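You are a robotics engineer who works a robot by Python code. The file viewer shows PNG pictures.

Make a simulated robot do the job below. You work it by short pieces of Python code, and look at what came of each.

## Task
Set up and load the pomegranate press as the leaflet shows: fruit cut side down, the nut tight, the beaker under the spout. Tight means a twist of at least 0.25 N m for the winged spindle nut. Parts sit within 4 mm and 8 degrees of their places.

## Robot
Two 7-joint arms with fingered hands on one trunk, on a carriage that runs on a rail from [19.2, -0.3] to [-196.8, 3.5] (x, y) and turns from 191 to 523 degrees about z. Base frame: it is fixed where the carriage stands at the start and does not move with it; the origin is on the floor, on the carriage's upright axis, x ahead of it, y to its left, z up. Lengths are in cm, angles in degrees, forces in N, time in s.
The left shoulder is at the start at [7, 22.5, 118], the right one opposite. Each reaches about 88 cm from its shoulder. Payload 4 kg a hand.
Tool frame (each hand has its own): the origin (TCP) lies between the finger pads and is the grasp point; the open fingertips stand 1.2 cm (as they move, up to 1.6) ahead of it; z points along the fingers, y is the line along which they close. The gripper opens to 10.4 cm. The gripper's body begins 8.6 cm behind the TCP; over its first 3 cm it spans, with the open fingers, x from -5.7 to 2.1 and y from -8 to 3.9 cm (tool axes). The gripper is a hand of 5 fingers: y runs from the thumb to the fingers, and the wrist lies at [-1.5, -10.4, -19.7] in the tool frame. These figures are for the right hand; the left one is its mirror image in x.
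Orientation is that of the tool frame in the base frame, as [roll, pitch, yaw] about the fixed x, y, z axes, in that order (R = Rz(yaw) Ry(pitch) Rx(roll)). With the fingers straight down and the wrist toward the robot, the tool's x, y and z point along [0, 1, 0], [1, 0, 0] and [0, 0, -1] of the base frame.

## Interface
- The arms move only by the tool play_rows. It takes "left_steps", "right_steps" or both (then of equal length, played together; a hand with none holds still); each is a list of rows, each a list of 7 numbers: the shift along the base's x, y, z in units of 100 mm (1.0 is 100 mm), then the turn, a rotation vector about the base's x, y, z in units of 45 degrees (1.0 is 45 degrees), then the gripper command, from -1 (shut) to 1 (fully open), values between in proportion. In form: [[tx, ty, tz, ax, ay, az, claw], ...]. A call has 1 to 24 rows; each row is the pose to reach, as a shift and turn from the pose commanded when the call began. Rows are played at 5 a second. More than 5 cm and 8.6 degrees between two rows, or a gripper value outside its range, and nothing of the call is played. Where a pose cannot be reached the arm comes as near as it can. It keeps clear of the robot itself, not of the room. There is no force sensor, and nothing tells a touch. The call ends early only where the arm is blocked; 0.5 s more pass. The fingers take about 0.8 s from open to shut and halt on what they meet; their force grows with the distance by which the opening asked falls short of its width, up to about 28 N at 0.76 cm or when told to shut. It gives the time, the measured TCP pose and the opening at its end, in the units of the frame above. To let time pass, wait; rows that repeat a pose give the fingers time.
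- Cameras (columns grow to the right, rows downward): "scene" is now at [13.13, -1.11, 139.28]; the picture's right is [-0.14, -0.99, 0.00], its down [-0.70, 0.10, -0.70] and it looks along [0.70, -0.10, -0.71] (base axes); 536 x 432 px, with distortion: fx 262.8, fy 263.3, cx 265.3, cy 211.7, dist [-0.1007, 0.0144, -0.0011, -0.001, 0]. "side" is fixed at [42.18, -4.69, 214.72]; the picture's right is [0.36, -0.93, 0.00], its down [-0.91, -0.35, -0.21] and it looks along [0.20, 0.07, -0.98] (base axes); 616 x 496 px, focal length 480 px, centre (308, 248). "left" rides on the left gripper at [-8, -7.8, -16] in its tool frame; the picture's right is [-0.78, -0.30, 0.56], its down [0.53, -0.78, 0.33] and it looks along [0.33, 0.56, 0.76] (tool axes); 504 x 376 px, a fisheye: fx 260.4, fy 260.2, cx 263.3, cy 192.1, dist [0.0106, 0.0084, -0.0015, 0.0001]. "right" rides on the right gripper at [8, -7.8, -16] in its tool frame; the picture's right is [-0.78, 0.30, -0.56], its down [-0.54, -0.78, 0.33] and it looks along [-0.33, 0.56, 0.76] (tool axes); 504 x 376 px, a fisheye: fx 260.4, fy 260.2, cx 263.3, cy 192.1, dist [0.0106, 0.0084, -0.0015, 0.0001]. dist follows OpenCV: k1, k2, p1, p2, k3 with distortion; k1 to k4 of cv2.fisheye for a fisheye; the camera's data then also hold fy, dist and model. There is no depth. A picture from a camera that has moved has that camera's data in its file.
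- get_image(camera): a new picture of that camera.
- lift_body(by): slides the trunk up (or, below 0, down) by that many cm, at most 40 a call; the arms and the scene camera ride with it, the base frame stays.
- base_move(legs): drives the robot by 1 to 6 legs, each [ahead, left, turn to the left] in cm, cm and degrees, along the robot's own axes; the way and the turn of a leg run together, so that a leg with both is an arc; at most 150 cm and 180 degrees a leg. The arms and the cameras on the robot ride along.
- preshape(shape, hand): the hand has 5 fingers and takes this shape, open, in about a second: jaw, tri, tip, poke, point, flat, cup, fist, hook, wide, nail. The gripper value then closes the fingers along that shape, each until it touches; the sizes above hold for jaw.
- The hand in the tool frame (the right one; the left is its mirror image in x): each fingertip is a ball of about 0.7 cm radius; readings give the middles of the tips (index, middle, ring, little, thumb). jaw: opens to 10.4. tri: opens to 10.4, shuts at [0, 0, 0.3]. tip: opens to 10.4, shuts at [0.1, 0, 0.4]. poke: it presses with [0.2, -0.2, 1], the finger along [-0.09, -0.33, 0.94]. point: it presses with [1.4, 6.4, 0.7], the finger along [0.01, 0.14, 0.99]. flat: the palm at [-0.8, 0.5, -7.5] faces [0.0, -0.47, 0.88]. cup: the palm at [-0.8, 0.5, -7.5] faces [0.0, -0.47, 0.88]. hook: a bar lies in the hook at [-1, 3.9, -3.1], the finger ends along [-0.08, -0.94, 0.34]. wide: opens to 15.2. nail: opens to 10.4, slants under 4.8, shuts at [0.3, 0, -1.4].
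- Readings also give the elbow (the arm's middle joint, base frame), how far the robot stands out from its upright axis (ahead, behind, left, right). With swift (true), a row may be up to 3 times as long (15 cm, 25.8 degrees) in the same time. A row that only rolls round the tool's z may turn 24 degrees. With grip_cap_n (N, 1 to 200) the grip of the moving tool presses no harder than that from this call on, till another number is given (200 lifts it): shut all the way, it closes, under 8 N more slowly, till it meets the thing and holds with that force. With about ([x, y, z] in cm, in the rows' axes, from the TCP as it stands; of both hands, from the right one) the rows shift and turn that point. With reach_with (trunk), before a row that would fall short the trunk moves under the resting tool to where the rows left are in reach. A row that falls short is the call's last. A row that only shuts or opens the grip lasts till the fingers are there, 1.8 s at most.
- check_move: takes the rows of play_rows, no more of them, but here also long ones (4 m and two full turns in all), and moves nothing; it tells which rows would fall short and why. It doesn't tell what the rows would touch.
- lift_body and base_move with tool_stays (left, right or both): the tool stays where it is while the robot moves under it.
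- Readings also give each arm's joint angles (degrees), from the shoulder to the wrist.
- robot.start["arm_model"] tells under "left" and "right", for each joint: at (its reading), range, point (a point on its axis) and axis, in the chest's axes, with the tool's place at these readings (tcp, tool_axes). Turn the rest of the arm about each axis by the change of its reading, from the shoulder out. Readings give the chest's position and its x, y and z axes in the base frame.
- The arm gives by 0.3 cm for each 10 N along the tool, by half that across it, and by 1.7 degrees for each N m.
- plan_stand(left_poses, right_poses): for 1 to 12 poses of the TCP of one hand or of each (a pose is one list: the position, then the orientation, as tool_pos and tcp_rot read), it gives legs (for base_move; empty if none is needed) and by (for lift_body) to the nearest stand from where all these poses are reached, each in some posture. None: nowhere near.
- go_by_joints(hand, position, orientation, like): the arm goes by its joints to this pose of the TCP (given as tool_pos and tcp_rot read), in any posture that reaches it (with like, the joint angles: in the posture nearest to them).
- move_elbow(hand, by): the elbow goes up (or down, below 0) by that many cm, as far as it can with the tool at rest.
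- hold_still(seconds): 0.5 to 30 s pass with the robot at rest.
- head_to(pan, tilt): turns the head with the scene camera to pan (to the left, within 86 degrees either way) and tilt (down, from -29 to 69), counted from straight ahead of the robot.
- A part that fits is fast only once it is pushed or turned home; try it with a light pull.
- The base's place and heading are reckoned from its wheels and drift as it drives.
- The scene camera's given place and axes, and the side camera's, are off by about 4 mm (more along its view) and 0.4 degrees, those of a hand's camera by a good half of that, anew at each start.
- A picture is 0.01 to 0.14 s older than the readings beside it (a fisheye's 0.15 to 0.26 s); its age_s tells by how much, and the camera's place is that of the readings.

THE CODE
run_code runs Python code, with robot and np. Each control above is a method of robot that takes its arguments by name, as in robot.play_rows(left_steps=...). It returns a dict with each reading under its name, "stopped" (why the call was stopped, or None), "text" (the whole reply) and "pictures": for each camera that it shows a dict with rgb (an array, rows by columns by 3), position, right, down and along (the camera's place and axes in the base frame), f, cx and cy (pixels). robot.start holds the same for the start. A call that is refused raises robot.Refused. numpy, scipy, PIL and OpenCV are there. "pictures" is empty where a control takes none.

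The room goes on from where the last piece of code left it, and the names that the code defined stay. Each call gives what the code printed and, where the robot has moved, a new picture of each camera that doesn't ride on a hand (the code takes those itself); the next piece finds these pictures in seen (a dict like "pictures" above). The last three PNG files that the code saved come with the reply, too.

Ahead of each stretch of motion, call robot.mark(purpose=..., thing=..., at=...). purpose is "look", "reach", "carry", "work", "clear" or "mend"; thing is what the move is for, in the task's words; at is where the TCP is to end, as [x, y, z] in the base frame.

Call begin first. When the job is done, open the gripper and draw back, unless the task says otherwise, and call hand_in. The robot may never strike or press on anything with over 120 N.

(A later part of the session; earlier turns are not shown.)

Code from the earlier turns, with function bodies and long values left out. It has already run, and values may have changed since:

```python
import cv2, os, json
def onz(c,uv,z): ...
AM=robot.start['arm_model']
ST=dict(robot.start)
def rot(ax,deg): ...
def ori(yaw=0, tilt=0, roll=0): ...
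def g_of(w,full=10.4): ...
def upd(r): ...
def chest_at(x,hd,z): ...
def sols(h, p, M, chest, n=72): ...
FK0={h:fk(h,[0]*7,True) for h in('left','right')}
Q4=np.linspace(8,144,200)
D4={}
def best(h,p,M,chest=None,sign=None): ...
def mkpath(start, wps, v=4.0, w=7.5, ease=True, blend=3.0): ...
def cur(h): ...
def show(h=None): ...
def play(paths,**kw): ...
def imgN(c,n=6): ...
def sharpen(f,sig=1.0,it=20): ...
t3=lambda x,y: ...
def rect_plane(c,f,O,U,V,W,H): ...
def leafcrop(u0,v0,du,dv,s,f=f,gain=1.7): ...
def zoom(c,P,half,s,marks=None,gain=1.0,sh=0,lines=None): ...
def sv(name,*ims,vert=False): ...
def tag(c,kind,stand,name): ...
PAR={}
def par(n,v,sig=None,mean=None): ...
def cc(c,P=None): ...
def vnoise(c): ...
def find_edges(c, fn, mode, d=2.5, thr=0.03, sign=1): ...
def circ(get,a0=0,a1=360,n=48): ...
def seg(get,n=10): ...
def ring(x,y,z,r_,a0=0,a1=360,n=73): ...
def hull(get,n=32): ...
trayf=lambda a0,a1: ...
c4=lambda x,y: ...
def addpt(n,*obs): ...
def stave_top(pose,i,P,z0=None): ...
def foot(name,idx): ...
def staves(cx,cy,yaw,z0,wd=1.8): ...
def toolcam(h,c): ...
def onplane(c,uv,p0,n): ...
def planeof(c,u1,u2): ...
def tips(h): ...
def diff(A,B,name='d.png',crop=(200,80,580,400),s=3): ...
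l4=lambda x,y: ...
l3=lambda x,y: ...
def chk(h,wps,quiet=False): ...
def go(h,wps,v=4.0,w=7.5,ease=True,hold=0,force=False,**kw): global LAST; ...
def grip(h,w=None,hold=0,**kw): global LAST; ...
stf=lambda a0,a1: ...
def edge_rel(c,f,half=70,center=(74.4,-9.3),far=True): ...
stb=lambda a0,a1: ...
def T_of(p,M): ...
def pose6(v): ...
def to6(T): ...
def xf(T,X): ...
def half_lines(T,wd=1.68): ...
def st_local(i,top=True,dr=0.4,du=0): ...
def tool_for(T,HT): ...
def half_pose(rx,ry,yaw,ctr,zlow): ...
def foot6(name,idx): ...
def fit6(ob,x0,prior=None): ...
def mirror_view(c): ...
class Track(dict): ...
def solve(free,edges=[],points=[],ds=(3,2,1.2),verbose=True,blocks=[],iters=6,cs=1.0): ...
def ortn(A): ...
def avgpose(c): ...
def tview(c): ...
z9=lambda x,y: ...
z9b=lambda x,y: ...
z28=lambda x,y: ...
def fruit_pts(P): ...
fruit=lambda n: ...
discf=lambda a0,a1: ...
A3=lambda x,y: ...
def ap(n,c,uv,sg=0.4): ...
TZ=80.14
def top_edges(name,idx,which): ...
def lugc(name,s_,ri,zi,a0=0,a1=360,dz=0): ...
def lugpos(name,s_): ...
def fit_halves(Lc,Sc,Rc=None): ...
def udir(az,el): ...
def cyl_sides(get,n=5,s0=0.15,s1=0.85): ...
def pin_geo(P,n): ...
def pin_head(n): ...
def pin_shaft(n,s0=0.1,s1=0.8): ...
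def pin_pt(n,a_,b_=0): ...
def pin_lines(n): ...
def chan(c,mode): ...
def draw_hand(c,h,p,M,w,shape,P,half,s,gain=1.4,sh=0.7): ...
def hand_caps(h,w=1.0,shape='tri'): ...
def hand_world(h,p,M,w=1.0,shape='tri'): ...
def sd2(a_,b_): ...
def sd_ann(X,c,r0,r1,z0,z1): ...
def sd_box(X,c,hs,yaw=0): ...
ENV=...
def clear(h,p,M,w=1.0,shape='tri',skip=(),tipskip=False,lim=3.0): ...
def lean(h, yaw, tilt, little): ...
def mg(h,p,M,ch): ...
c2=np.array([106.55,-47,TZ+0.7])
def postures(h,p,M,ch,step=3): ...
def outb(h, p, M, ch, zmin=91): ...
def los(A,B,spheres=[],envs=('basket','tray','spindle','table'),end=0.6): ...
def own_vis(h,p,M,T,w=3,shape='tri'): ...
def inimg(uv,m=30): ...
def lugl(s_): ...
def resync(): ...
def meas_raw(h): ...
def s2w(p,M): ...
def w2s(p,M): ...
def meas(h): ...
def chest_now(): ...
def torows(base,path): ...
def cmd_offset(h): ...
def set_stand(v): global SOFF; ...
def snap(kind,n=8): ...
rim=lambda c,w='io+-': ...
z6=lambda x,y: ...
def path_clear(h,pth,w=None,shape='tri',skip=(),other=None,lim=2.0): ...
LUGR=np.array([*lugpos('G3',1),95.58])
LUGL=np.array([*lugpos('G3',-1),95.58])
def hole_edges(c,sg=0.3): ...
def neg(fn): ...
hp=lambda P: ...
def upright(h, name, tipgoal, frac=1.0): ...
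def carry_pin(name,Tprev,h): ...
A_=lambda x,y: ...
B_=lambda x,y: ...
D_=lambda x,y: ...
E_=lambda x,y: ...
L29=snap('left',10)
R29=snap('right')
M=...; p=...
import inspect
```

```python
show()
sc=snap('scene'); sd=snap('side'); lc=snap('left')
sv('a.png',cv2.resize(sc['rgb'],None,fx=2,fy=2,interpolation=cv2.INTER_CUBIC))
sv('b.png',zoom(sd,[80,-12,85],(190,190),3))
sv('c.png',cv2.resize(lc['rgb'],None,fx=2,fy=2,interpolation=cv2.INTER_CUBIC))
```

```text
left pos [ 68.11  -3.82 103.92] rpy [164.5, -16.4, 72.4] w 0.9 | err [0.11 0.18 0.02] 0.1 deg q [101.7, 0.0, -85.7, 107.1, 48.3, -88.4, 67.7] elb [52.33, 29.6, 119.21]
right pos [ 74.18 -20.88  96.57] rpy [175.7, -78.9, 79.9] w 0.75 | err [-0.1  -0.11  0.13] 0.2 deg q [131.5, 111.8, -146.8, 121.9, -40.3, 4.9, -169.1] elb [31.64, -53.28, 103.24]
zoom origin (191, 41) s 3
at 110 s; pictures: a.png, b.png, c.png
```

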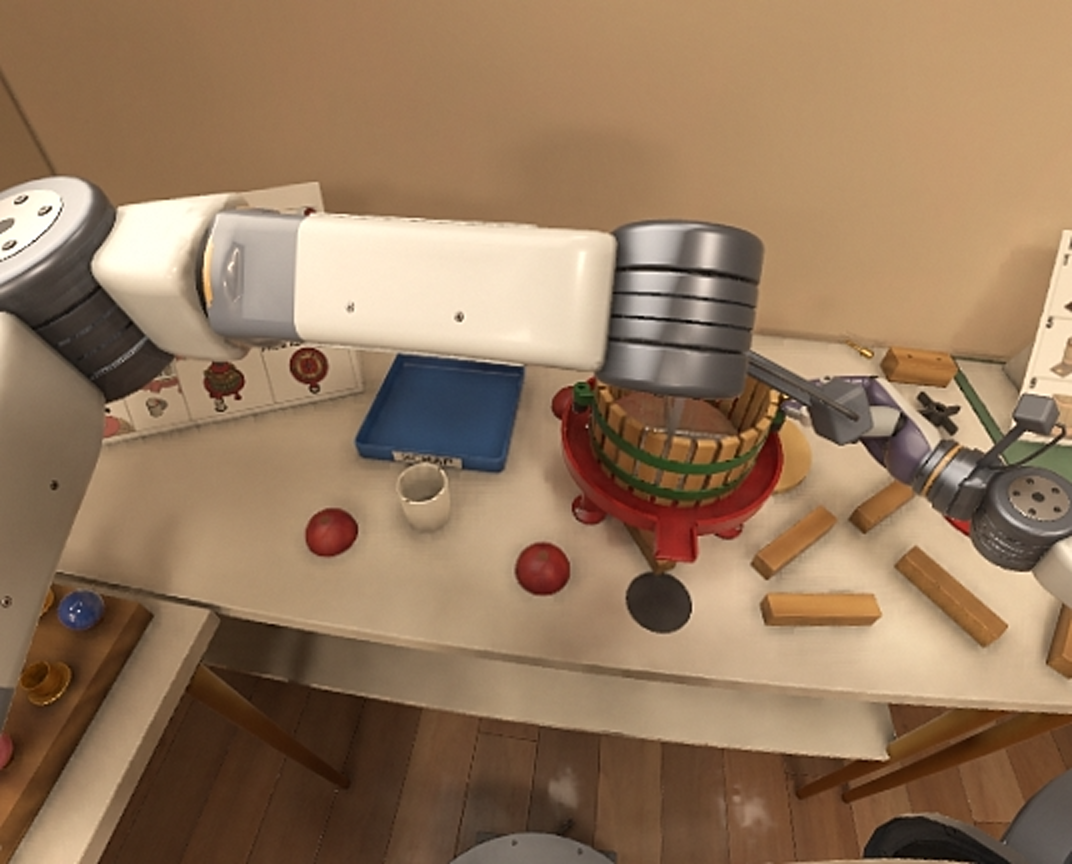

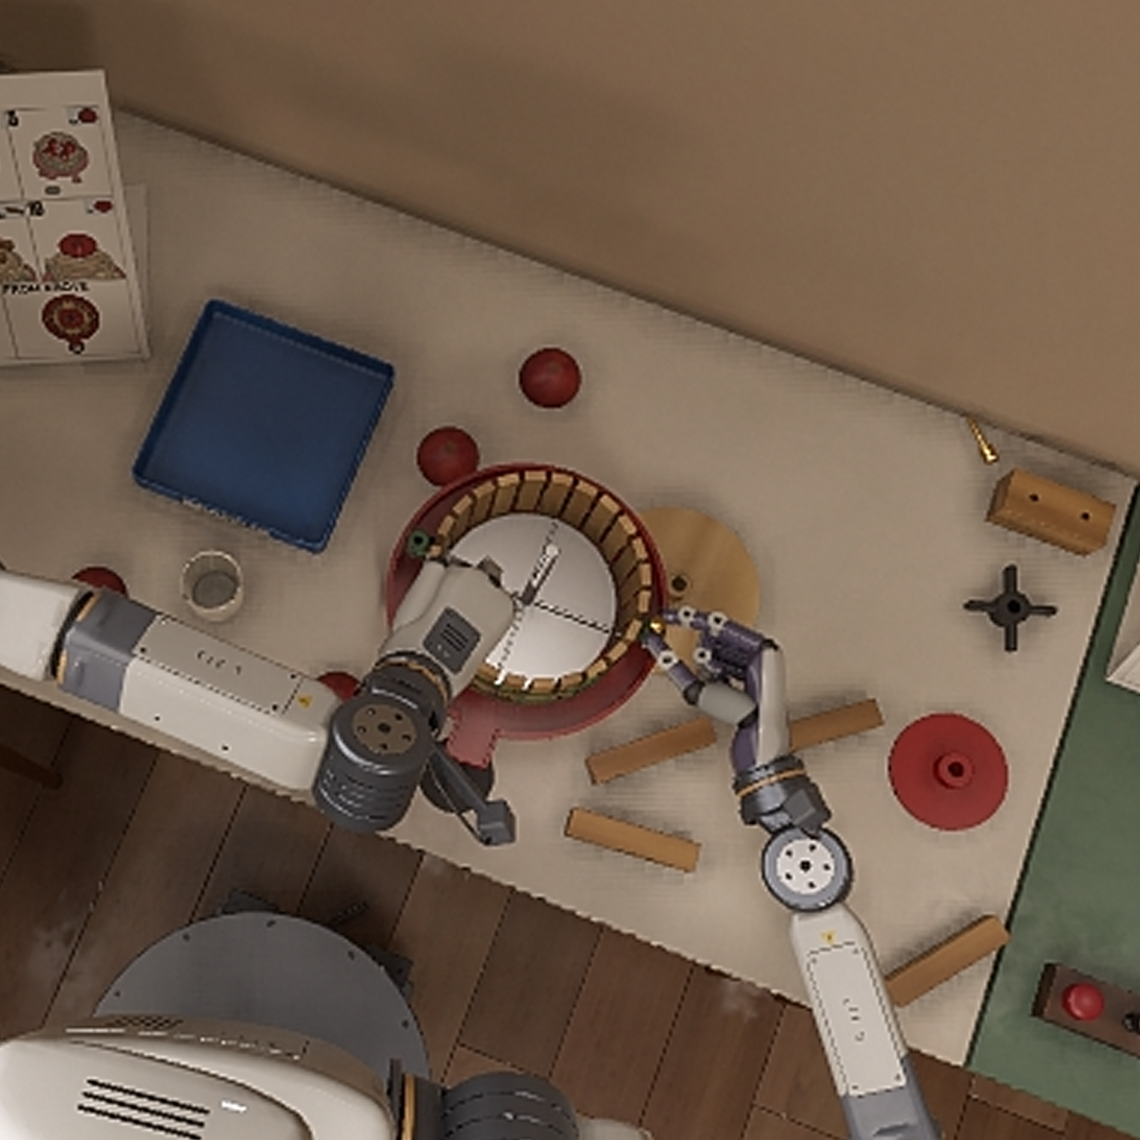

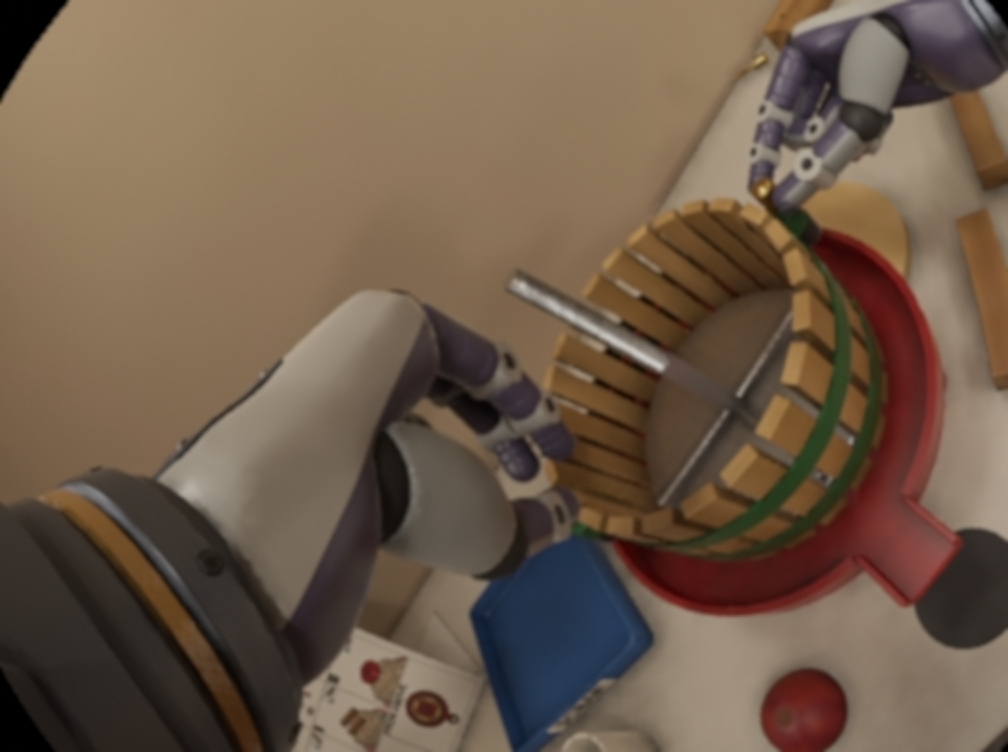

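```python
print({k:v for k,v in ST.items() if 'finger' not in k})
print(c2, PAR['pin2'])
print(chest_now())
for h in ['left','right']: print(h, np.array(AM[h]['range']).tolist())
print('D4',D4['left'][[0,-1]],Q4[[0,-1]], FK0['left'][2])
for hd in [-30,-45,-60,-75,-90,-105]:
  for z in [100,106,112,118]:
    row=[]
    for tl in [5,14,24]:
      for ln in [-15,-30,-45]:
        M=lean('left',-50,0,0); M=lean('left',-50,tl,ln)
        row.append(mg('left',np.array([106.55,-47.0,81.3]),M,chest_at(19.0,hd,z)))
    print(hd,z,row)
```

```text
[ 75,  68,  64],
        [ 75,  67,  64]],

       ...,

       [[176, 146, 112],
        [176, 147, 113],
        [175, 147, 113],
        ...,
        [ 78,  67,  59],
        [ 80,  69,  61],
        [ 80,  70,  62]],

       [[175, 144, 111],
        [175, 146, 112],
        [175, 146, 112],
        ...,
        [ 79,  69,  61],
        [ 78,  68,  60],
        [ 79,  69,  63]],

       [[178, 147, 113],
        [178, 148, 115],
        [174, 144, 111],
        ...,
        [ 79,  70,  61],
        [ 79,  69,  62],
        [ 79,  69,  63]]], shape=(432, 536, 3), dtype=uint8)}, 'right': {'position': array([ 36.56, -19.04, 136.83]), 'right': array([ 0.3 , -0.78,  0.56]), 'down': array([-0.78, -0.53, -0.33]), 'along': array([ 0.56, -0.33, -0.76]), 'f': 260.4, 'cx': 263.3, 'cy': 192.1, 'fy': 260.2, 'dist': array([ 0.01,  0.01, -0.  ,  0.  ]), 'model': 'fisheye', 'age_s': 0.231, 'rgb': array([[[ 0,  2,  0],
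        [ 0,  1,  0],
        [ 0,  0,  0],
        ...,
        [ 0,  0,  0],
        [ 0,  0,  0],
        [ 0,  0,  0]],

       [[ 0,  2,  0],
        [ 0,  1,  0],
        [ 0,  0,  0],
        ...,
        [ 0,  0,  0],
        [ 0,  0,  0],
        [ 0,  0,  0]],

       [[ 0,  0,  0],
        [ 1,  1,  1],
        [ 0,  0,  0],
        ...,
        [ 0,  0,  0],
        [ 1,  1,  0],
        [ 0,  1,  0]],

       ...,

       [[ 0,  1,  0],
        [ 0,  0,  0],
        [ 1,  1,  0],
        ...,
        [12, 10, 11],
        [ 0,  0,  0],
        [ 0,  0,  0]],

       [[ 0,  1,  0],
        [ 1,  1,  0],
        [ 0,  0,  0],
        ...,
        [ 1,  0,  0],
        [ 0,  0,  0],
        [ 0,  0,  0]],

       [[ 1,  2,  0],
        [ 1,  2,  1],
        [ 0,  1,  0],
        ...,
        [ 0,  0,  0],
        [ 2,  0,  1],
        [ 1,  0,  0]]], shape=(376, 504, 3), dtype=uint8)}, 'left': {'position': array([ 45.71,   5.96, 136.97]), 'right': array([-0.3 , -0.78, -0.56]), 'down': array([-0.78,  0.53, -0.33]), 'along': array([ 0.56,  0.33, -0.76]), 'f': 260.4, 'cx': 263.3, 'cy': 192.1, 'fy': 260.2, 'dist': array([ 0.01,  0.01, -0.  ,  0.  ]), 'model': 'fisheye', 'age_s': 0.23, 'rgb': array([[[ 0,  0,  1],
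        [ 0,  0,  0],
        [ 0,  0,  1],
        ...,
        [ 0,  0,  0],
        [ 0,  0,  0],
        [ 0,  0,  0]],

       [[ 0,  0,  0],
        [ 0,  0,  0],
        [ 0,  0,  0],
        ...,
        [ 0,  0,  0],
        [ 0,  0,  0],
        [ 0,  0,  0]],

       [[ 0,  2,  1],
        [ 0,  0,  0],
        [ 0,  0,  0],
        ...,
        [ 0,  0,  0],
        [ 0,  0,  0],
        [ 0,  0,  0]],

       ...,

       [[ 0,  0,  1],
        [ 0,  0,  1],
        [ 0,  0,  0],
        ...,
        [63, 59, 58],
        [37, 33, 33],
        [11,  8,  7]],

       [[ 0,  0,  0],
        [ 0,  0,  0],
        [ 0,  0,  0],
        ...,
        [37, 33, 33],
        [12, 10, 10],
        [ 0,  0,  0]],

       [[ 0,  0,  0],
        [ 0,  0,  0],
        [ 0,  0,  0],
        ...,
        [19, 16, 16],
        [ 1,  0,  0],
        [ 0,  0,  0]]], shape=(376, 504, 3), dtype=uint8)}, 'side': {'position': array([ 42.18,  -4.69, 214.72]), 'right': array([ 0.36, -0.93,  0.  ]), 'down': array([-0.91, -0.35, -0.21]), 'along': array([ 0.2 ,  0.07, -0.98]), 'f': 480.3, 'cx': 308.0, 'cy': 248.0, 'age_s': 0.039, 'rgb': array([[[ 83,  60,  45],
        [ 83,  61,  45],
        [ 82,  61,  44],
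        ...,
        [135, 106,  81],
        [134, 105,  80],
        [134, 105,  81]],

       [[ 84,  62,  45],
        [ 83,  61,  45],
        [ 82,  61,  44],
        ...,
        [133, 105,  81],
        [135, 106,  81],
        [133, 105,  80]],

       [[ 82,  62,  44],
        [ 83,  62,  44],
        [ 83,  63,  44],
        ...,
        [133, 105,  80],
        [133, 105,  81],
        [135, 106,  82]],

       ...,

       [[159, 138, 117],
        [160, 139, 118],
        [159, 138, 117],
        ...,
        [ 93,  60,  41],
        [ 96,  64,  44],
        [ 96,  65,  44]],

       [[161, 140, 119],
        [160, 139, 117],
        [160, 139, 117],
        ...,
        [ 92,  59,  39],
        [ 99,  67,  47],
        [ 96,  64,  44]],

       [[160, 139, 118],
        [161, 140, 119],
        [162, 142, 120],
        ...,
        [ 93,  61,  40],
        [ 97,  64,  44],
        [ 94,  61,  42]]], shape=(496, 616, 3), dtype=uint8)}}, 'arm_model': {'left': {'at': [91.23, 31.52, -48.84, 105.37, 63.79, -115.17, 56.81], 'range': [[-66.0, 170.0], [-23.0, 147.0], [-147.0, 147.0], [2.0, 144.0], [-164.0, 164.0], [-115.0, 115.0], [-172.0, 172.0]], 'point': [[7.0, 15.5, 0.0], [7.0, 22.5, 0.0], [15.69, 27.83, 0.19], [36.73, 38.99, 1.96], [40.01, 31.9, 8.88], [43.05, 15.42, 22.76], [46.36, 15.42, 18.36]], 'axis': [[0.0, -1.0, 0.0], [-0.0215, 0.0, 0.9998], [-0.8523, -0.5228, -0.0183], [0.3602, -0.5611, -0.7452], [-0.1398, 0.7574, -0.6378], [-0.6683, -0.5475, -0.5036], [-0.6018, 0.0, 0.7987]], 'slides': [False, False, False, False, False, False, False], 'tcp': [53.49, 13.92, 3.03], 'tool_axes': [[0.0, 1.0, 0.0], [1.0, 0.0, -0.0001], [-0.0001, 0.0, -1.0]]}, 'right': {'at': [86.54, 57.27, -36.87, 121.5, -99.69, 115.02, -127.81], 'range': [[-66.0, 170.0], [-23.0, 147.0],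 [-147.0, 147.0], [2.0, 144.0], [-164.0, 164.0], [-115.0, 115.0], [-172.0, 172.0]], 'point': [[7.0, -15.5, 0.0], [7.0, -22.5, 0.0], [12.5, -31.08, -0.33], [26.45, -50.45, 0.43], [29.88, -44.22, 8.05], [33.99, -28.63, 22.67], [37.3, -28.63, 18.28]], 'axis': [[0.0, -1.0, 0.0], [-0.0604, 0.0, -0.9982], [0.5397, -0.8413, -0.0326], [-0.6355, -0.4325, 0.6396], [0.1888, 0.7162, 0.6719], [-0.631, 0.6128, -0.4758], [0.602, -0.0001, -0.7985]], 'slides': [False, False, False, False, False, False, False], 'tcp': [44.44, -27.14, 2.95], 'tool_axes': [[-0.0002, 1.0, -0.0003], [1.0, 0.0002, 0.0002], [0.0002, -0.0003, -1.0]]}}, "left joints allow a turn about the tool's z of": [150.0, -60.0], 'left hand out of reach, approached as far as the arm can': 'row 5 (row 5: the arm is stretched; short by 0.8 cm and 2.0 degrees)', "right joints allow a turn about the tool's z of": [10.0, 0.0]}
[106.55 -47.    80.84] [106.55 -47.    80.85  40.1   -5.67]
(array([ 18.33,  -0.42, 112.05]), array([[ 0.97, -0.25,  0.  ],
       [ 0.25,  0.97,  0.  ],
       [-0.  ,  0.  ,  1.  ]]))
left [[-66.0, 170.0], [-23.0, 147.0], [-147.0, 147.0], [2.0, 144.0], [-164.0, 164.0], [-115.0, 115.0], [-172.0, 172.0]]
right [[-66.0, 170.0], [-23.0, 147.0], [-147.0, 147.0], [2.0, 144.0], [-164.0, 164.0], [-115.0, 115.0], [-172.0, 172.0]]
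D4 [66.11 24.27] [  8. 144.] [[  7.    15.5    0.  ]
 [  7.    22.5    0.  ]
 [  7.    22.5  -10.2 ]
 [  9.    22.5  -33.99]
 [  7.    22.5  -44.24]
 [  7.01  22.5  -66.  ]
 [  7.    22.49 -71.5 ]]
-30 100 [None, None, None, None, None, None, None, None, None]
-30 106 [None, None, None, None, None, None, None, None, None]
-30 112 [None, None, None, None, None, None, None, None, None]
-30 118 [None, None, None, None, None, None, None, None, None]
-45 100 [None, None, None, None, None, None, None, None, None]
-45 106 [None, None, None, None, None, None, None, None, None]
-45 112 [None, None, None, None, None, None, None, None, None]
-45 118 [None, None, None, None, None, None, None, None, None]
-60 100 [None, None, None, None, None, None, 23, 23, None]
-60 106 [None, None, None, None, None, None, 12, None, None]
-60 112 [None, None, None, None, None, None, None, None, None]
-60 118 [None, None, None, None, None, None, None, None, None]
-75 100 [9, 23, 26, 37, 41, 39, 49, 51, 47]
-75 106 [None, 18, 17, 34, 37, 33, 46, 46, 41]
-75 112 [None, None, None, 26, 28, 20, 38, 38, 30]
-75 118 [None, None, None, None, None, None, 24, 23, None]
-90 100 [36, 44, 46, 50, 54, 54, 59, 62, 60]
-90 106 [34, 41, 43, 47, 51, 50, 56, 58, 55]
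-90 112 [28, 35, 35, 42, 45, 43, 50, 52, 48]
-90 118 [None, 22, 19, 31, 35, 30, 40, 42, 35]
-105 100 [39, 48, 52, 51, 57, 59, 60, 64, 64]
-105 106 [37, 45, 49, 49, 54, 55, 56, 61, 60]
-105 112 [31, 40, 42, 43, 49, 49, 51, 54, 52]
-105 118 [16, 29, 30, 33, 39, 38, 41, 45, 41]
at 110 s; pictures: none, as the robot has not moved
```

```python
print([k for k in ST.keys()])
for k in ST:
    if 'stand' in k or 'out' in k or 'base' in k: print(k, ST[k])
P=np.array([106.55,-47.0,80.84])
def pinch_pose(h,M,P,zmin=0.66,w=1.25):
    # tips centred on P, lowest tip on the table
    s=-1 if h=='left' else 1
    ti=np.array([0.35*s,0.7+w/2,0.4]); tt=np.array([0,-0.78-w/2,0.25]); mid=(ti+tt)/2
    p=P-M@mid; zl=min((p+M@ti)[2],(p+M@tt)[2]); p[2]+=max(0,TZ+zmin-zl); return p
for yaw in [-50,-57]:
  for tl in [0,5,10,15]:
    for ln in [-10,-20,-30,-40,-50]:
        M=lean('left',yaw,tl,ln); p=pinch_pose('left',M,P)
        print(yaw,tl,ln,p.round(2),clear('left',p,M,2.2,'tip',tipskip=True,lim=2.0),[mg('left',p,M,chest_at(19.0,hd,104)) for hd in (-70,-80,-90)])
sv('a.png',cv2.resize(sd['rgb'],None,fx=2,fy=2,interpolation=cv2.INTER_CUBIC))
```

```text
['stopped', 'text', 'time', 'left_tool_pos', 'left_tcp_rot', 'left_gripper_width', 'left_shape', 'left_fingertips', 'left_joint angles', 'left_elbow', 'right_tool_pos', 'right_tcp_rot', 'right_gripper_width', 'right_shape', 'right_fingertips', 'right_joint angles', 'right_elbow', 'trunk travel left (down, up)', 'robot x, y, heading', 'stands out', 'chest position', 'chest axes', 'head pan, tilt', 'pictures', 'arm_model', "left joints allow a turn about the tool's z of", 'left hand out of reach, approached as far as the arm can', "right joints allow a turn about the tool's z of"]
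stands out [51.1, 231.9, 76.3, 61.7]
left joints allow a turn about the tool's z of [150.0, -60.0]
left hand out of reach, approached as far as the arm can row 5 (row 5: the arm is stretched; short by 0.8 cm and 2.0 degrees)
right joints allow a turn about the tool's z of [10.0, 0.0]
-50 0 -10 [106.66 -46.96  81.25] {'table': 1.71, 'wall': -1.9} [None, None, 15]
-50 0 -20 [106.62 -47.    81.3 ] {'table': 1.61, 'wall': -0.69, 'holder': 1.76} [None, None, 28]
-50 0 -30 [106.57 -47.04  81.32] {'table': 1.46, 'wall': 0.56, 'holder': 1.05} [None, 17, 34]
-50 0 -40 [106.52 -47.08  81.33] {'table': 1.26, 'wall': 1.57, 'holder': 0.25} [None, 22, 37]
-50 0 -50 [106.47 -47.12  81.33] {'table': 1.02, 'wall': 1.54, 'holder': -0.59, 'nut': 0.71} [None, 23, 38]
-50 5 -10 [106.64 -46.93  81.19] {'table': 1.42, 'wall': -1.39} [None, 18, 31]
-50 5 -20 [106.6  -46.97  81.21] {'table': 1.37, 'wall': -0.15, 'holder': 1.64} [None, 27, 38]
-50 5 -30 [106.55 -47.01  81.21] {'table': 1.27, 'wall': 1.1, 'holder': 0.95} [None, 31, 42]
-50 5 -40 [106.5  -47.05  81.21] {'table': 1.12, 'wall': 1.56, 'holder': 0.23} [None, 33, 44]
-50 5 -50 [106.45 -47.1   81.21] {'table': 0.94, 'wall': 1.54, 'holder': -0.63, 'nut': -0.01} [None, 32, 44]
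-50 10 -10 [106.62 -46.91  81.29] {'table': 1.28, 'wall': -0.87} [None, 32, 40]
-50 10 -20 [106.58 -46.95  81.28] {'table': 1.2, 'wall': 0.39, 'holder': 1.6} [17, 38, 46]
-50 10 -30 [106.53 -46.99  81.26] {'table': 1.08, 'wall': 1.59, 'holder': 0.97} [20, 40, 49]
-50 10 -40 [106.48 -47.03  81.23] {'table': 0.91, 'wall': 1.56, 'holder': 0.25} [19, 40, 49]
-50 10 -50 [106.43 -47.07  81.2 ] {'table': 0.7, 'wall': 1.54, 'holder': -0.46, 'nut': -0.49} [None, 38, 48]
-50 15 -10 [106.61 -46.89  81.4 ] {'table': 1.15, 'wall': -0.35} [26, 41, 47]
-50 15 -20 [106.55 -46.92  81.39] {'table': 1.07, 'wall': 0.93, 'holder': 1.6} [31, 45, 52]
-50 15 -30 [106.51 -46.96  81.37] {'table': 0.95, 'wall': 1.6, 'holder': 1.01} [32, 46, 54]
-50 15 -40 [106.46 -47.01  81.35] {'table': 0.79, 'wall': 1.58, 'holder': 0.39, 'nut': 1.62} [29, 45, 54]
-50 15 -50 [106.41 -47.05  81.32] {'table': 0.58, 'wall': 1.55, 'holder': -0.33, 'nut': -0.62} [22, 42, 52]
-57 0 -10 [106.67 -46.97  81.25] {'table': 1.71, 'wall': -1.88, 'holder': 1.99} [None, None, None]
-57 0 -20 [106.62 -47.    81.3 ] {'table': 1.61, 'wall': -0.55, 'holder': 1.33} [None, None, 29]
-57 0 -30 [106.56 -47.04  81.32] {'table': 1.46, 'wall': 0.82, 'holder': 0.62} [None, 25, 38]
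-57 0 -40 [106.51 -47.07  81.33] {'table': 1.26, 'wall': 1.75, 'holder': -0.16} [None, 32, 43]
-57 0 -50 [106.46 -47.11  81.33] {'table': 1.02, 'wall': 1.73, 'holder': -0.81, 'nut': 1.18} [None, 35, 46]
-57 5 -10 [106.65 -46.94  81.19] {'table': 1.42, 'wall': -1.45, 'holder': 1.89} [None, 12, 28]
-57 5 -20 [106.6  -46.98  81.21] {'table': 1.37, 'wall': -0.1, 'holder': 1.26} [None, 29, 38]
-57 5 -30 [106.55 -47.01  81.21] {'table': 1.27, 'wall': 1.23, 'holder': 0.58} [6, 36, 45]
-57 5 -40 [106.49 -47.05  81.21] {'table': 1.12, 'wall': 1.75, 'holder': -0.16} [18, 40, 49]
-57 5 -50 [106.44 -47.08  81.21] {'table': 0.94, 'wall': 1.72, 'holder': -0.94, 'nut': 0.76} [20, 41, 50]
-57 10 -10 [106.64 -46.92  81.29] {'table': 1.28, 'wall': -1.01, 'holder': 1.85} [None, 29, 38]
-57 10 -20 [106.58 -46.95  81.28] {'table': 1.2, 'wall': 0.36, 'holder': 1.27} [19, 38, 46]
-57 10 -30 [106.53 -46.99  81.26] {'table': 1.08, 'wall': 1.53, 'holder': 0.62} [27, 43, 51]
-57 10 -40 [106.47 -47.02  81.23] {'table': 0.91, 'wall': 1.75, 'holder': -0.06} [30, 45, 53]
-57 10 -50 [106.42 -47.06  81.2 ] {'table': 0.7, 'wall': 1.72, 'holder': -0.71, 'nut': 0.6} [29, 45, 54]
-57 15 -10 [106.62 -46.89  81.4 ] {'table': 1.15, 'wall': -0.56, 'holder': 1.76} [22, 38, 44]
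-57 15 -20 [106.56 -46.92  81.39] {'table': 1.07, 'wall': 0.82, 'holder': 1.3} [31, 45, 51]
-57 15 -30 [106.51 -46.96  81.37] {'table': 0.95, 'wall': 1.79, 'holder': 0.73} [36, 49, 55]
-57 15 -40 [106.46 -46.99  81.35] {'table': 0.79, 'wall': 1.76, 'holder': 0.1} [37, 50, 57]
-57 15 -50 [106.41 -47.03  81.32] {'table': 0.58, 'wall': 1.73, 'holder': -0.59, 'nut': 0.65} [35, 49, 57]
at 110 s; pictures: a.png
```

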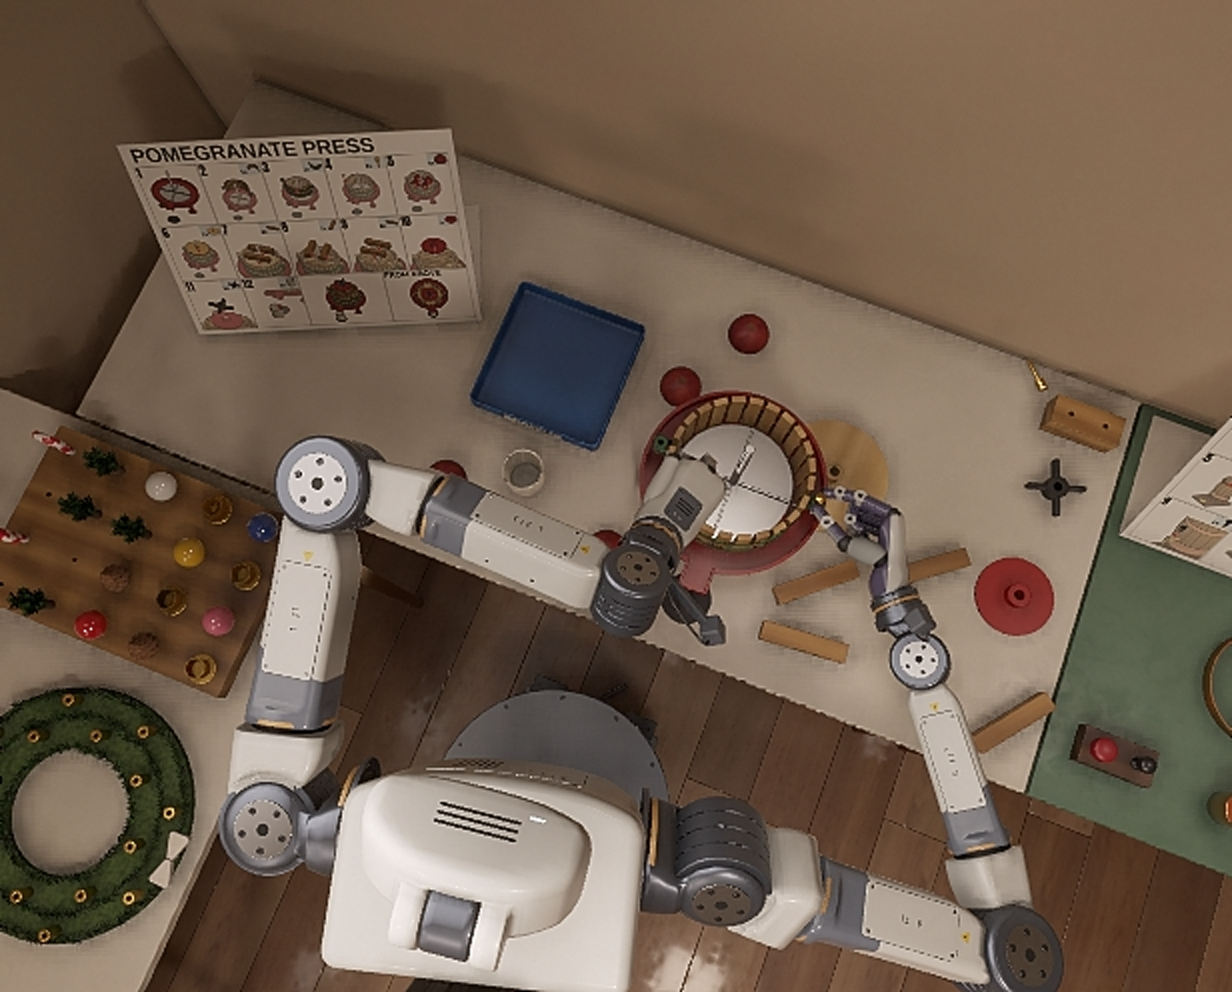

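```python
for k in ['pictures','arm_model']: ST.pop(k,None) if False else None
M=lean('left',-50,6,-30); p=pinch_pose('left',M,P)
for hd,z in [(-80,104),(-88,108),(-95,112),(-100,112)]:
    ch=chest_at(19.0,hd,z); T0,A0,pts,axs=FK0['left']; print(hd,z,'shoulder',(ch[0]+ch[1]@pts[1]).round(1),'wrist',(p+M@(A0.T@(pts[5]-T0))).round(1))
    postures('left',p,M,ch,2)
print(ST['trunk travel left (down, up)'], ST['robot x, y, heading'])
for uv in [(210/2,840/2),(155/2,985/2),(280/2,640/2),(325/2,955/2),(630/2,985/2),(447/2,925/2)]:
    print(uv,[onz(cc(sd),uv,z).round(1) for z in (75,110,135)])
```

```text
-80 104 shoulder [ 42.4  -3.3 104. ] wrist [ 92.1 -43.1  97.9]
     m 33 [ 60.  47. -11.  36.   5. -56.  -4.] elb [ 70. -20.  94.]
     m 33 [ 63.  52. -33.  36.  20. -55.   3.] elb [ 72. -18.  96.]
     m 33 [ 70.  57. -58.  36.  34. -52.  10.] elb [ 73. -18.  98.]
     m 33 [ 81.  58. -86.  36.  49. -48.  17.] elb [ 73. -17. 101.]
     m 32 [  92.   57. -114.   36.   65.  -42.   21.] elb [ 73. -18. 104.]
     m  6 [ 100.   54. -140.   36.   82.  -36.   24.] elb [ 72. -19. 106.]
     m 21 [  96.   28.  125.   36. -134.  -22.  -28.] elb [ 64. -29. 106.]
     m 33 [  90.   25.  109.   36. -108.  -28.  -36.] elb [ 63. -30. 103.]
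     m 33 [ 84.  24.  92.  36. -88. -34. -38.] elb [ 63. -30. 101.]
     m 33 [ 77.  24.  76.  36. -70. -40. -36.] elb [ 63. -30.  98.]
     m 33 [ 71.  27.  60.  36. -55. -46. -32.] elb [ 64. -28.  95.]
     m 33 [ 66.  30.  43.  36. -39. -50. -26.] elb [ 65. -26.  94.]
     m 33 [ 62.  35.  26.  36. -25. -54. -19.] elb [ 67. -24.  93.]
     m 33 [ 60.  41.   8.  36. -10. -56. -12.] elb [ 68. -22.  93.]
-88 108 shoulder [ 41.7  -6.5 108. ] wrist [ 92.1 -43.1  97.9]
     m 39 [ 42.  56.  -1.  42.  10. -54.  -1.] elb [ 70. -20.  95.]
     m 39 [ 45.  63. -22.  42.  23. -52.   7.] elb [ 72. -18.  98.]
     m 39 [ 54.  69. -50.  42.  37. -48.  16.] elb [ 73. -17. 101.]
     m 39 [ 73.  71. -86.  42.  50. -43.  23.] elb [ 74. -18. 104.]
     m 23 [  93.   69. -123.   42.   64.  -37.   29.] elb [ 73. -19. 108.]
     m 11 [  98.   39.  136.   42. -142.  -13.  -32.] elb [ 65. -31. 110.]
     m 26 [  92.   35.  121.   42. -109.  -19.  -48.] elb [ 63. -33. 108.]
     m 39 [ 84.  32. 106.  42. -88. -27. -50.] elb [ 62. -33. 105.]
     m 39 [ 76.  31.  92.  42. -71. -34. -48.] elb [ 62. -33. 101.]
     m 39 [ 68.  32.  77.  42. -57. -40. -42.] elb [ 62. -32.  98.]
     m 39 [ 60.  34.  62.  42. -43. -46. -36.] elb [ 63. -30.  95.]
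     m 39 [ 53.  38.  48.  42. -30. -50. -28.] elb [ 65. -27.  94.]
     m 39 [ 48.  43.  33.  42. -17. -53. -19.] elb [ 66. -25.  93.]
     m 39 [ 43.  49.  17.  42.  -3. -54. -10.] elb [ 68. -22.  94.]
-95 112 shoulder [ 40.8  -9.2 112. ] wrist [ 92.1 -43.1  97.9]
     m 39 [ 23.  62.  11.  42.  15. -49.   2.] elb [ 70. -20.  98.]
     m 39 [ 23.  69.  -8.  42.  28. -46.  11.] elb [ 72. -19. 101.]
     m 39 [ 31.  75. -34.  42.  40. -42.  20.] elb [ 73. -18. 104.]
     m 39 [ 56.  79. -78.  42.  53. -37.  28.] elb [ 73. -19. 108.]
     m 17 [  90.   77. -130.   42.   66.  -31.   35.] elb [ 73. -21. 111.]
     m  7 [  95.   49.  139.   42. -132.   -9.  -44.] elb [ 65. -33. 112.]
     m 21 [ 87.  44. 126.  42. -99. -16. -59.] elb [ 64. -34. 110.]
     m 34 [ 79.  41. 113.  42. -81. -23. -59.] elb [ 62. -35. 107.]
     m 39 [ 71.  39.  99.  42. -66. -30. -54.] elb [ 62. -35. 103.]
     m 39 [ 62.  39.  86.  42. -53. -37. -47.] elb [ 62. -33. 100.]
     m 39 [ 53.  40.  73.  42. -41. -42. -39.] elb [ 62. -31.  98.]
     m 39 [ 45.  43.  60.  42. -28. -46. -31.] elb [ 64. -29.  96.]
     m 39 [ 37.  47.  46.  42. -16. -49. -22.] elb [ 65. -26.  95.]
     m 39 [ 30.  52.  33.  42.  -3. -50. -12.] elb [ 67. -23.  96.]
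     m 39 [ 25.  58.  18.  42.   9. -50.  -3.] elb [ 69. -21.  97.]
-100 112 shoulder [ 39.9 -11.1 112. ] wrist [ 92.1 -43.1  97.9]
     m 41 [  7.  65.  23.  43.  20. -48.   3.] elb [ 70. -20.  99.]
     m 41 [  1.  72.   9.  43.  32. -45.  12.] elb [ 72. -19. 102.]
     m 41 [  1.  79.  -9.  43.  44. -40.  21.] elb [ 72. -19. 105.]
     m 41 [ 30.  85. -57.  43.  56. -34.  29.] elb [ 73. -20. 109.]
     m  1 [-64. 104.   1.  43.  83. -20.  40.] elb [ 71. -25. 114.]
     m  6 [  98.   57.  140.   43. -130.   -8.  -52.] elb [ 66. -34. 113.]
     m 18 [ 90.  52. 129.  43. -96. -15. -67.] elb [ 64. -35. 111.]
     m 30 [ 80.  48. 117.  43. -79. -22. -66.] elb [ 62. -36. 108.]
     m 41 [ 71.  45. 105.  43. -65. -30. -61.] elb [ 61. -36. 104.]
     m 41 [ 61.  44.  94.  43. -53. -36. -53.] elb [ 61. -35. 101.]
     m 41 [ 51.  44.  82.  43. -41. -42. -45.] elb [ 62. -33.  98.]
     m 41 [ 41.  46.  70.  43. -29. -46. -36.] elb [ 63. -30.  96.]
     m 41 [ 32.  49.  58.  43. -17. -49. -27.] elb [ 64. -27.  95.]
     m 41 [ 22.  54.  47.  43.  -4. -50. -17.] elb [ 66. -24.  95.]
     m 41 [ 14.  59.  35.  43.   8. -50.  -7.] elb [ 68. -22.  96.]
[-61.6, 32.4] [18.6, -0.13, 14.4]
(105.0, 420.0) [array([ 4.6, 40.8, 75. ]), array([ 13.9,  29.3, 110. ]), array([ 20.5,  21.1, 135. ])]
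(77.5, 492.5) [array([-14.7,  39.6,  75. ]), array([ -0.6,  28.4, 110. ]), array([  9.5,  20.4, 135. ])]
(140.0, 320.0) [array([33. , 43.4, 75. ]), array([ 35.1,  31.2, 110. ]), array([ 36.6,  22.5, 135. ])]
(162.5, 477.5) [array([-3.2, 19.8, 75. ]), array([  8. ,  13.6, 110. ]), array([ 16. ,   9.1, 135. ])]
(315.0, 492.5) [array([  7.9, -20. ,  75. ]), array([ 16.3, -16.3, 110. ]), array([ 22.3, -13.6, 135. ])]
(223.5, 462.5) [array([ 6.1,  5.9, 75. ]), array([ 15. ,   3.1, 110. ]), array([ 21.3,   1.1, 135. ])]
at 110 s; pictures: none, as the robot has not moved
```

```python
print('pick')
for hd in [14.4,22,30,38,46]:
    print(hd,[[ (lambda o:None if o is None else o[0])(outb('right',pinch_pose('right',lean('right',-52,tl,4),P),lean('right',-52,tl,4),chest_at(19.0,hd,z))) for tl in (8,14)] for z in (104,108,112.05)])
print('clear pick')
for yaw in [-48,-52,-56,-62]:
  for tl in [8,11,14,17]:
    print(yaw,tl,[ (ln,clear('right',pinch_pose('right',lean('right',yaw,tl,ln),P),lean('right',yaw,tl,ln),2.0,'tip',skip=('table',),lim=1.5)) for ln in (0,4,8,12)])
print('insert')
PL=np.array([74.49,1.29,96.6])
for hd in [-10,0,10,20,30]:
  for z in [106,112,118]:
    print(hd,z,[[ (lambda o:None if o is None else o[0])(outb('right',PL,lean('right',yw,0,ln),chest_at(19.0,hd,z))) for yw in (-10,0,15,30)] for ln in (-38,-45)])
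```

```text
pick
14.4 [[None, 9], [None, None], [None, None]]
22 [[20, 33], [13, 29], [None, 22]]
30 [[34, 37], [30, 35], [25, 35]]
38 [[40, 34], [37, 36], [32, 38]]
46 [[41, 46], [39, 47], [35, 40]]
clear pick
-48 8 [(0, {'wall': 0.12, 'holder': 0.45}), (4, {'wall': 0.29, 'holder': 0.23}), (8, {'wall': 0.46, 'holder': 0.02}), (12, {'wall': 0.64, 'holder': -0.21})]
-48 11 [(0, {'wall': 0.25, 'holder': 0.53}), (4, {'wall': 0.43, 'holder': 0.33}), (8, {'wall': 0.6, 'holder': 0.12}), (12, {'wall': 0.77, 'holder': -0.11})]
-48 14 [(0, {'wall': 0.39, 'holder': 0.61}), (4, {'wall': 0.57, 'holder': 0.42}), (8, {'wall': 0.75, 'holder': 0.21}), (12, {'wall': 0.92, 'holder': -0.01})]
-48 17 [(0, {'wall': 0.54, 'holder': 0.68}), (4, {'wall': 0.72, 'holder': 0.5}), (8, {'wall': 0.89, 'holder': 0.29}), (12, {'wall': 1.07, 'holder': 0.07})]
-52 8 [(0, {'wall': 0.25, 'holder': 0.43}), (4, {'wall': 0.44, 'holder': 0.23}), (8, {'wall': 0.62, 'holder': 0.02}), (12, {'wall': 0.81, 'holder': -0.21})]
-52 11 [(0, {'wall': 0.38, 'holder': 0.52}), (4, {'wall': 0.57, 'holder': 0.33}), (8, {'wall': 0.75, 'holder': 0.12}), (12, {'wall': 0.93, 'holder': -0.11})]
-52 14 [(0, {'wall': 0.51, 'holder': 0.61}), (4, {'wall': 0.7, 'holder': 0.42}), (8, {'wall': 0.88, 'holder': 0.21}), (12, {'wall': 1.07, 'holder': -0.01})]
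-52 17 [(0, {'wall': 0.65, 'holder': 0.69}), (4, {'wall': 0.83, 'holder': 0.5}), (8, {'wall': 1.02, 'holder': 0.29}), (12, {'wall': 1.2, 'holder': 0.07})]
-56 8 [(0, {'wall': 0.4, 'holder': 0.42}), (4, {'wall': 0.6, 'holder': 0.23}), (8, {'wall': 0.79, 'holder': 0.02}), (12, {'wall': 0.99, 'holder': -0.21})]
-56 11 [(0, {'wall': 0.52, 'holder': 0.52}), (4, {'wall': 0.71, 'holder': 0.33}), (8, {'wall': 0.91, 'holder': 0.12}), (12, {'wall': 1.1, 'holder': -0.11})]
-56 14 [(0, {'wall': 0.64, 'holder': 0.61}), (4, {'wall': 0.83, 'holder': 0.42}), (8, {'wall': 1.03, 'holder': 0.21}), (12, {'wall': 1.22, 'holder': -0.01})]
-56 17 [(0, {'wall': 0.76, 'holder': 0.7}), (4, {'wall': 0.96, 'holder': 0.5}), (8, {'wall': 1.15, 'holder': 0.29}), (12, {'wall': 1.35, 'holder': 0.07})]
-62 8 [(0, {'wall': -0.7, 'holder': 0.42}), (4, {'wall': 0.44, 'holder': 0.23}), (8, {'wall': 1.06, 'holder': 0.02}), (12, {'wall': 1.27, 'holder': -0.21})]
-62 11 [(0, {'wall': -0.3, 'holder': 0.53}), (4, {'wall': 0.85, 'holder': 0.33}), (8, {'wall': 1.16, 'holder': 0.12}), (12, {'wall': 1.37, 'holder': -0.11})]
-62 14 [(0, {'wall': 0.08, 'holder': 0.64}), (4, {'wall': 1.05, 'holder': 0.43}), (8, {'wall': 1.26, 'holder': 0.21}), (12, {'wall': 1.47, 'holder': -0.01})]
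-62 17 [(0, {'wall': 0.45, 'holder': 0.76}), (4, {'wall': 1.16, 'holder': 0.53}), (8, {'wall': 1.37, 'holder': 0.3}), (12, {'holder': 0.07})]
insert
-10 106 [[None, 0, 7, 15], [None, None, 4, 13]]
-10 112 [[3, 6, 13, 20], [0, 4, 10, 17]]
-10 118 [[3, 7, 13, 20], [None, 3, 10, 17]]
0 106 [[None, None, 2, 10], [None, None, 0, 7]]
0 112 [[None, 0, 9, 17], [None, None, 6, 14]]
0 118 [[5, 10, 16, 24], [5, 7, 13, 20]]
10 106 [[None, None, None, 5], [None, None, None, 2]]
10 112 [[None, None, 4, 12], [None, None, None, 9]]
10 118 [[3, 4, 12, 19], [0, 1, 6, 15]]
20 106 [[None, None, None, 2], [None, None, None, None]]
20 112 [[None, None, 0, 7], [None, None, None, 4]]
20 118 [[None, 1, 5, 15], [None, None, 2, 10]]
30 106 [[None, None, None, None], [None, None, None, None]]
30 112 [[None, None, None, 3], [None, None, None, None]]
30 118 [[None, None, 1, 11], [None, None, None, 6]]
at 110 s; pictures: none, as the robot has not moved
```

```python
Mi=lean('right',10,0,-42)
for hd in [-20,-10,0,10,20,30]:
  print(hd,[[ (lambda o:None if o is None else o[0])(outb('right',PL,Mi,chest_at(x,hd,z))) for z in (112,118,124,130,136)] for x in (19,12)])
postures('right',PL,Mi,chest_at(19,0,124),1)
print('regrip')
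for Q in [(101,-36),(97,-33),(96,-22)]:
  for yw in [-52,-35,-20,0]:
    Mq=lean('right',yw,0,42); pq=pinch_pose('right',Mq,np.array([*Q,80.78]))
    print(Q,yw,(lambda o:o)(outb('right',pq,Mq,chest_at(19,30,112.05))),clear('right',pq,Mq,2.2,'tip',tipskip=True,lim=2.5))
```

```text
-20 [[None, None, None, None, None], [None, None, None, None, None]]
-10 [[9, 9, 9, 8, 6], [6, 6, 5, 3, 0]]
0 [[2, 12, 17, 17, 16], [14, 18, 18, 16, 14]]
10 [[None, 6, 16, 21, 21], [7, 14, 24, 24, 25]]
20 [[None, 2, 10, 18, 18], [3, 11, 19, 21, 24]]
30 [[None, None, 8, 15, 15], [0, 8, 16, 19, 22]]
     m  4 [ 112.  -19. -137.   86. -104.   76.  -98.] elb [ 56. -11. 135.]
     m  9 [ 107.  -14. -131.   86. -111.   83. -100.] elb [ 58. -13. 132.]
     m 13 [ 102.  -10. -124.   86. -118.   89. -103.] elb [ 59. -15. 130.]
     m 16 [  96.   -7. -117.   86. -125.   95. -107.] elb [ 59. -17. 127.]
     m 14 [  90.   -4. -110.   86. -133.  100. -111.] elb [ 60. -19. 123.]
     m  9 [  84.   -2. -103.   86. -141.  105. -116.] elb [ 60. -20. 120.]
     m  5 [  77.   -1.  -96.   86. -150.  109. -122.] elb [ 59. -20. 116.]
     m  2 [  71.   -1.  -89.   86. -160.  112. -129.] elb [ 58. -20. 113.]
     m  2 [  45.   -8.  -60.   86.  160.  112. -159.] elb [ 51. -16. 101.]
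     m  5 [  40.  -12.  -53.   86.  150.  109. -166.] elb [ 48. -14.  99.]
     m  0 [  35.  -16.  -47.   86.  141.  105. -172.] elb [ 46. -12.  98.]
regrip
(101, -36) -52 (17, [-10, 71, 3, 78, -146, 36, -73], [53, -44, 101]) {'table': 0.49}
(101, -36) -35 (58, [42, 87, -72, 68, -89, 8, -114], [56, -44, 110]) {'table': 0.49}
(101, -36) -20 (18, [83, 82, -122, 54, 3, 23, 153], [59, -42, 110]) {'table': 0.49, 'holder': 2.12}
(101, -36) 0 None {'table': 0.49, 'holder': 1.79}
(97, -33) -52 (10, [-20, 64, 17, 90, -154, 44, -72], [49, -45, 98]) {'table': 0.49}
(97, -33) -35 (40, [-25, 67, 20, 82, -124, 29, -106], [49, -45, 100]) {'table': 0.49}
(97, -33) -20 (25, [-34, 94, -5, 71, 9, 12, 146], [56, -44, 113]) {'table': 0.49}
(97, -33) 0 (29, [70, 81, -106, 49, -1, 42, 143], [59, -42, 109]) {'table': 0.49}
(96, -22) -52 (2, [59, 83, -87, 100, -162, 50, -28], [58, -43, 109]) {'table': 0.49, 'basket': -0.16, 'hoop': -0.41, 'tray': -0.4, 'lugs': -1.02, 'disc': 0.06}
(96, -22) -35 (16, [-9, 58, 11, 95, -147, 44, -91], [50, -42, 94]) {'table': 0.49, 'disc': 1.21}
(96, -22) -20 (47, [-12, 75, -1, 87, -116, 23, -110], [53, -45, 103]) {'table': 0.49, 'disc': 1.46}
(96, -22) 0 (19, [94, 82, -128, 71, -5, 22, 150], [59, -42, 111]) {'table': 0.49, 'disc': 1.98}
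at 110 s; pictures: none, as the robot has not moved
```

```python
print(np.array(ST['right_fingertips']), ST['right_gripper_width'])
for hd,x in [(14.4,18.33),(20,18.33),(24,18.33),(28,18.33)]:
  for z in [96,100,104,108,112]:
    print(hd,z,[ (lambda o:None if o is None else o[:1]+(o[1][3],))(outb('right',pinch_pose('right',lean('right',-53,tl,2),P),lean('right',-53,tl,2),chest_at(x,hd,z),zmin=80)) for tl in (11,14,17)])
for hd in [5,14.4,20,24,28]:
  print(hd,[[ (lambda o:None if o is None else o[0])(outb('right',PL,lean('right',yw,0,-44),chest_at(18.33,hd,z))) for z in (118,124,128,132,136)] for yw in (0,10,18)])
```

```text
[[ 0.12  1.16  0.35]
 [-0.87 -0.27 -5.46]
 [-2.52 -0.66 -6.23]
 [-3.59 -0.73 -6.65]
 [ 0.18 -1.16  0.21]] 0.75
14.4 96 [None, None, None]
14.4 100 [None, None, None]
14.4 104 [None, None, None]
14.4 108 [None, None, None]
14.4 112 [None, None, None]
20 96 [None, (20, 23), (28, 30)]
20 100 [None, (20, 23), (27, 30)]
20 104 [None, (17, 19), (24, 27)]
20 108 [None, None, (18, 20)]
20 112 [None, None, None]
24 96 [(22, 25), (29, 32), (34, 37)]
24 100 [(23, 25), (29, 32), (34, 37)]
24 104 [(21, 23), (27, 30), (32, 35)]
24 108 [(13, 16), (22, 25), (28, 30)]
24 112 [None, (10, 13), (20, 22)]
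28 96 [(30, 32), (35, 38), (34, 42)]
28 100 [(30, 33), (35, 38), (33, 42)]
28 104 [(28, 31), (34, 36), (35, 40)]
28 108 [(24, 27), (30, 32), (34, 37)]
28 112 [(15, 18), (23, 26), (28, 31)]
5 [[6, 16, 15, 15, 15], [8, 18, 19, 18, 19], [13, 20, 21, 22, 21]]
14.4 [[0, 12, 16, 17, 18], [4, 12, 19, 18, 19], [9, 16, 20, 20, 20]]
20 [[None, 9, 16, 15, 17], [1, 9, 17, 18, 17], [5, 13, 18, 18, 19]]
24 [[None, 6, 14, 16, 16], [1, 10, 16, 15, 17], [5, 13, 17, 18, 18]]
28 [[None, 7, 12, 14, 15], [None, 7, 14, 16, 16], [2, 10, 16, 15, 16]]
at 110 s; pictures: none, as the robot has not moved
```

```python
p0,M0,g0=cur('right')
g23=g_of(2.3)
wps=[(p0-M0[:,2]*2.5+[0,-0.3,0.4],M0,g23,2.0),(np.array([74.5,-31,100.0]),lean('right',-16,2,58),g23),(np.array([76,-47,101.0]),lean('right',-38,8,12),g23)]
print(chk('right',wps))
pth=mkpath((p0,M0,g23),wps,4.5,8); print(len(pth),path_clear('right',pth,2.3,'tip',lim=2.0))
def turned(p,M,d,c=None):
    c=np.array([18.6,-0.13,0]) if c is None else c; R_=rot('z',d); return c+R_@(np.array(p)-c),R_@M
for h,(pp,MM),w_,sh_ in [('right',wps[-1][:2],2.3,'tip'),('left',cur('left')[:2],0.9,'tri')]:
    pt=[(*turned(pp,MM,d),0) for d in np.arange(0,24,2)]; print(h,pt[10][0].round(1),path_clear(h,pt,w_,sh_,lim=5))
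print(outb('right',*wps[-1][:2],chest_now()))
```

```text
every row is in reach
True
12 {'basket': (1.78, 0), 'hoop': (1.77, 0), 'lugs': (0.98, 0)}
right [ 88.6 -24.5 101. ] {}
left [ 66.3  13.1 103.9] {'basket': (4.57, 0), 'spindle': (4.07, 0)}
(30, [75, 106, -67, 114, -119, 66, -109], [32, -54, 115])
at 110 s; pictures: scene, side
```

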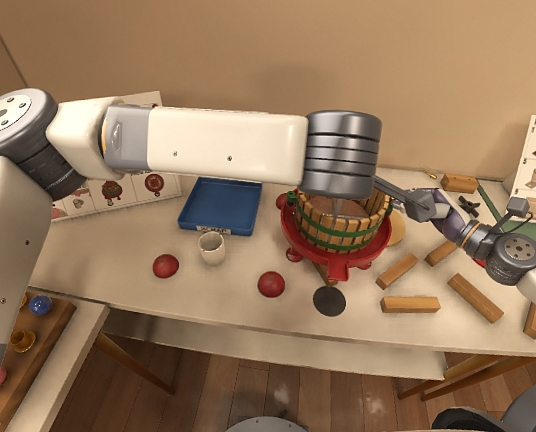

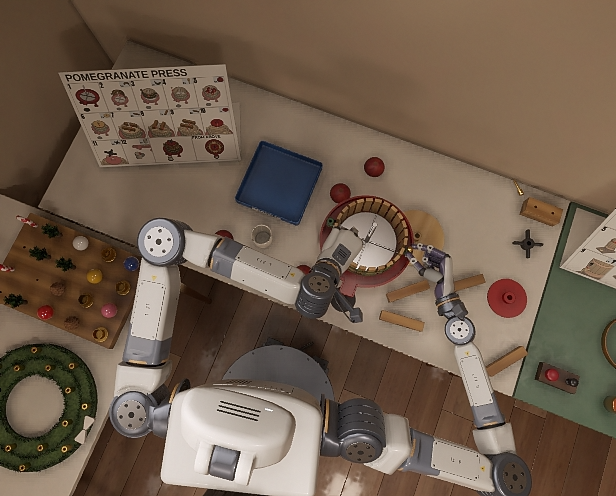

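```python
robot.mark(purpose='clear',thing='first pin',at=[76,-47,101])
pth=[(p0,M0,g23)]*1+mkpath((p0,M0,g23),wps,4.5,8)
LAST=play({'right':pth})
lc=snap('left'); sd=snap('side')
sv('a.png',zoom(lc,[74.32,-20.06,96],45,7,gain=1.3),zoom(sd,[74.32,-20.06,96],22,14,gain=1.3))
```

```text
right pos [ 75.94 -46.89 100.97] rpy [171.9, -11.9, 53.8] w 2.34 | err [-0.06  0.11 -0.03] 0.2 deg q [76.2, 105.8, -68.5, 114.0, -119.7, 66.2, -108.7] elb [32.44, -54.4, 114.73]
zoom origin (342, 54) s 7
zoom origin (388, 229) s 14
at 114 s; pictures: scene, side, a.png
```

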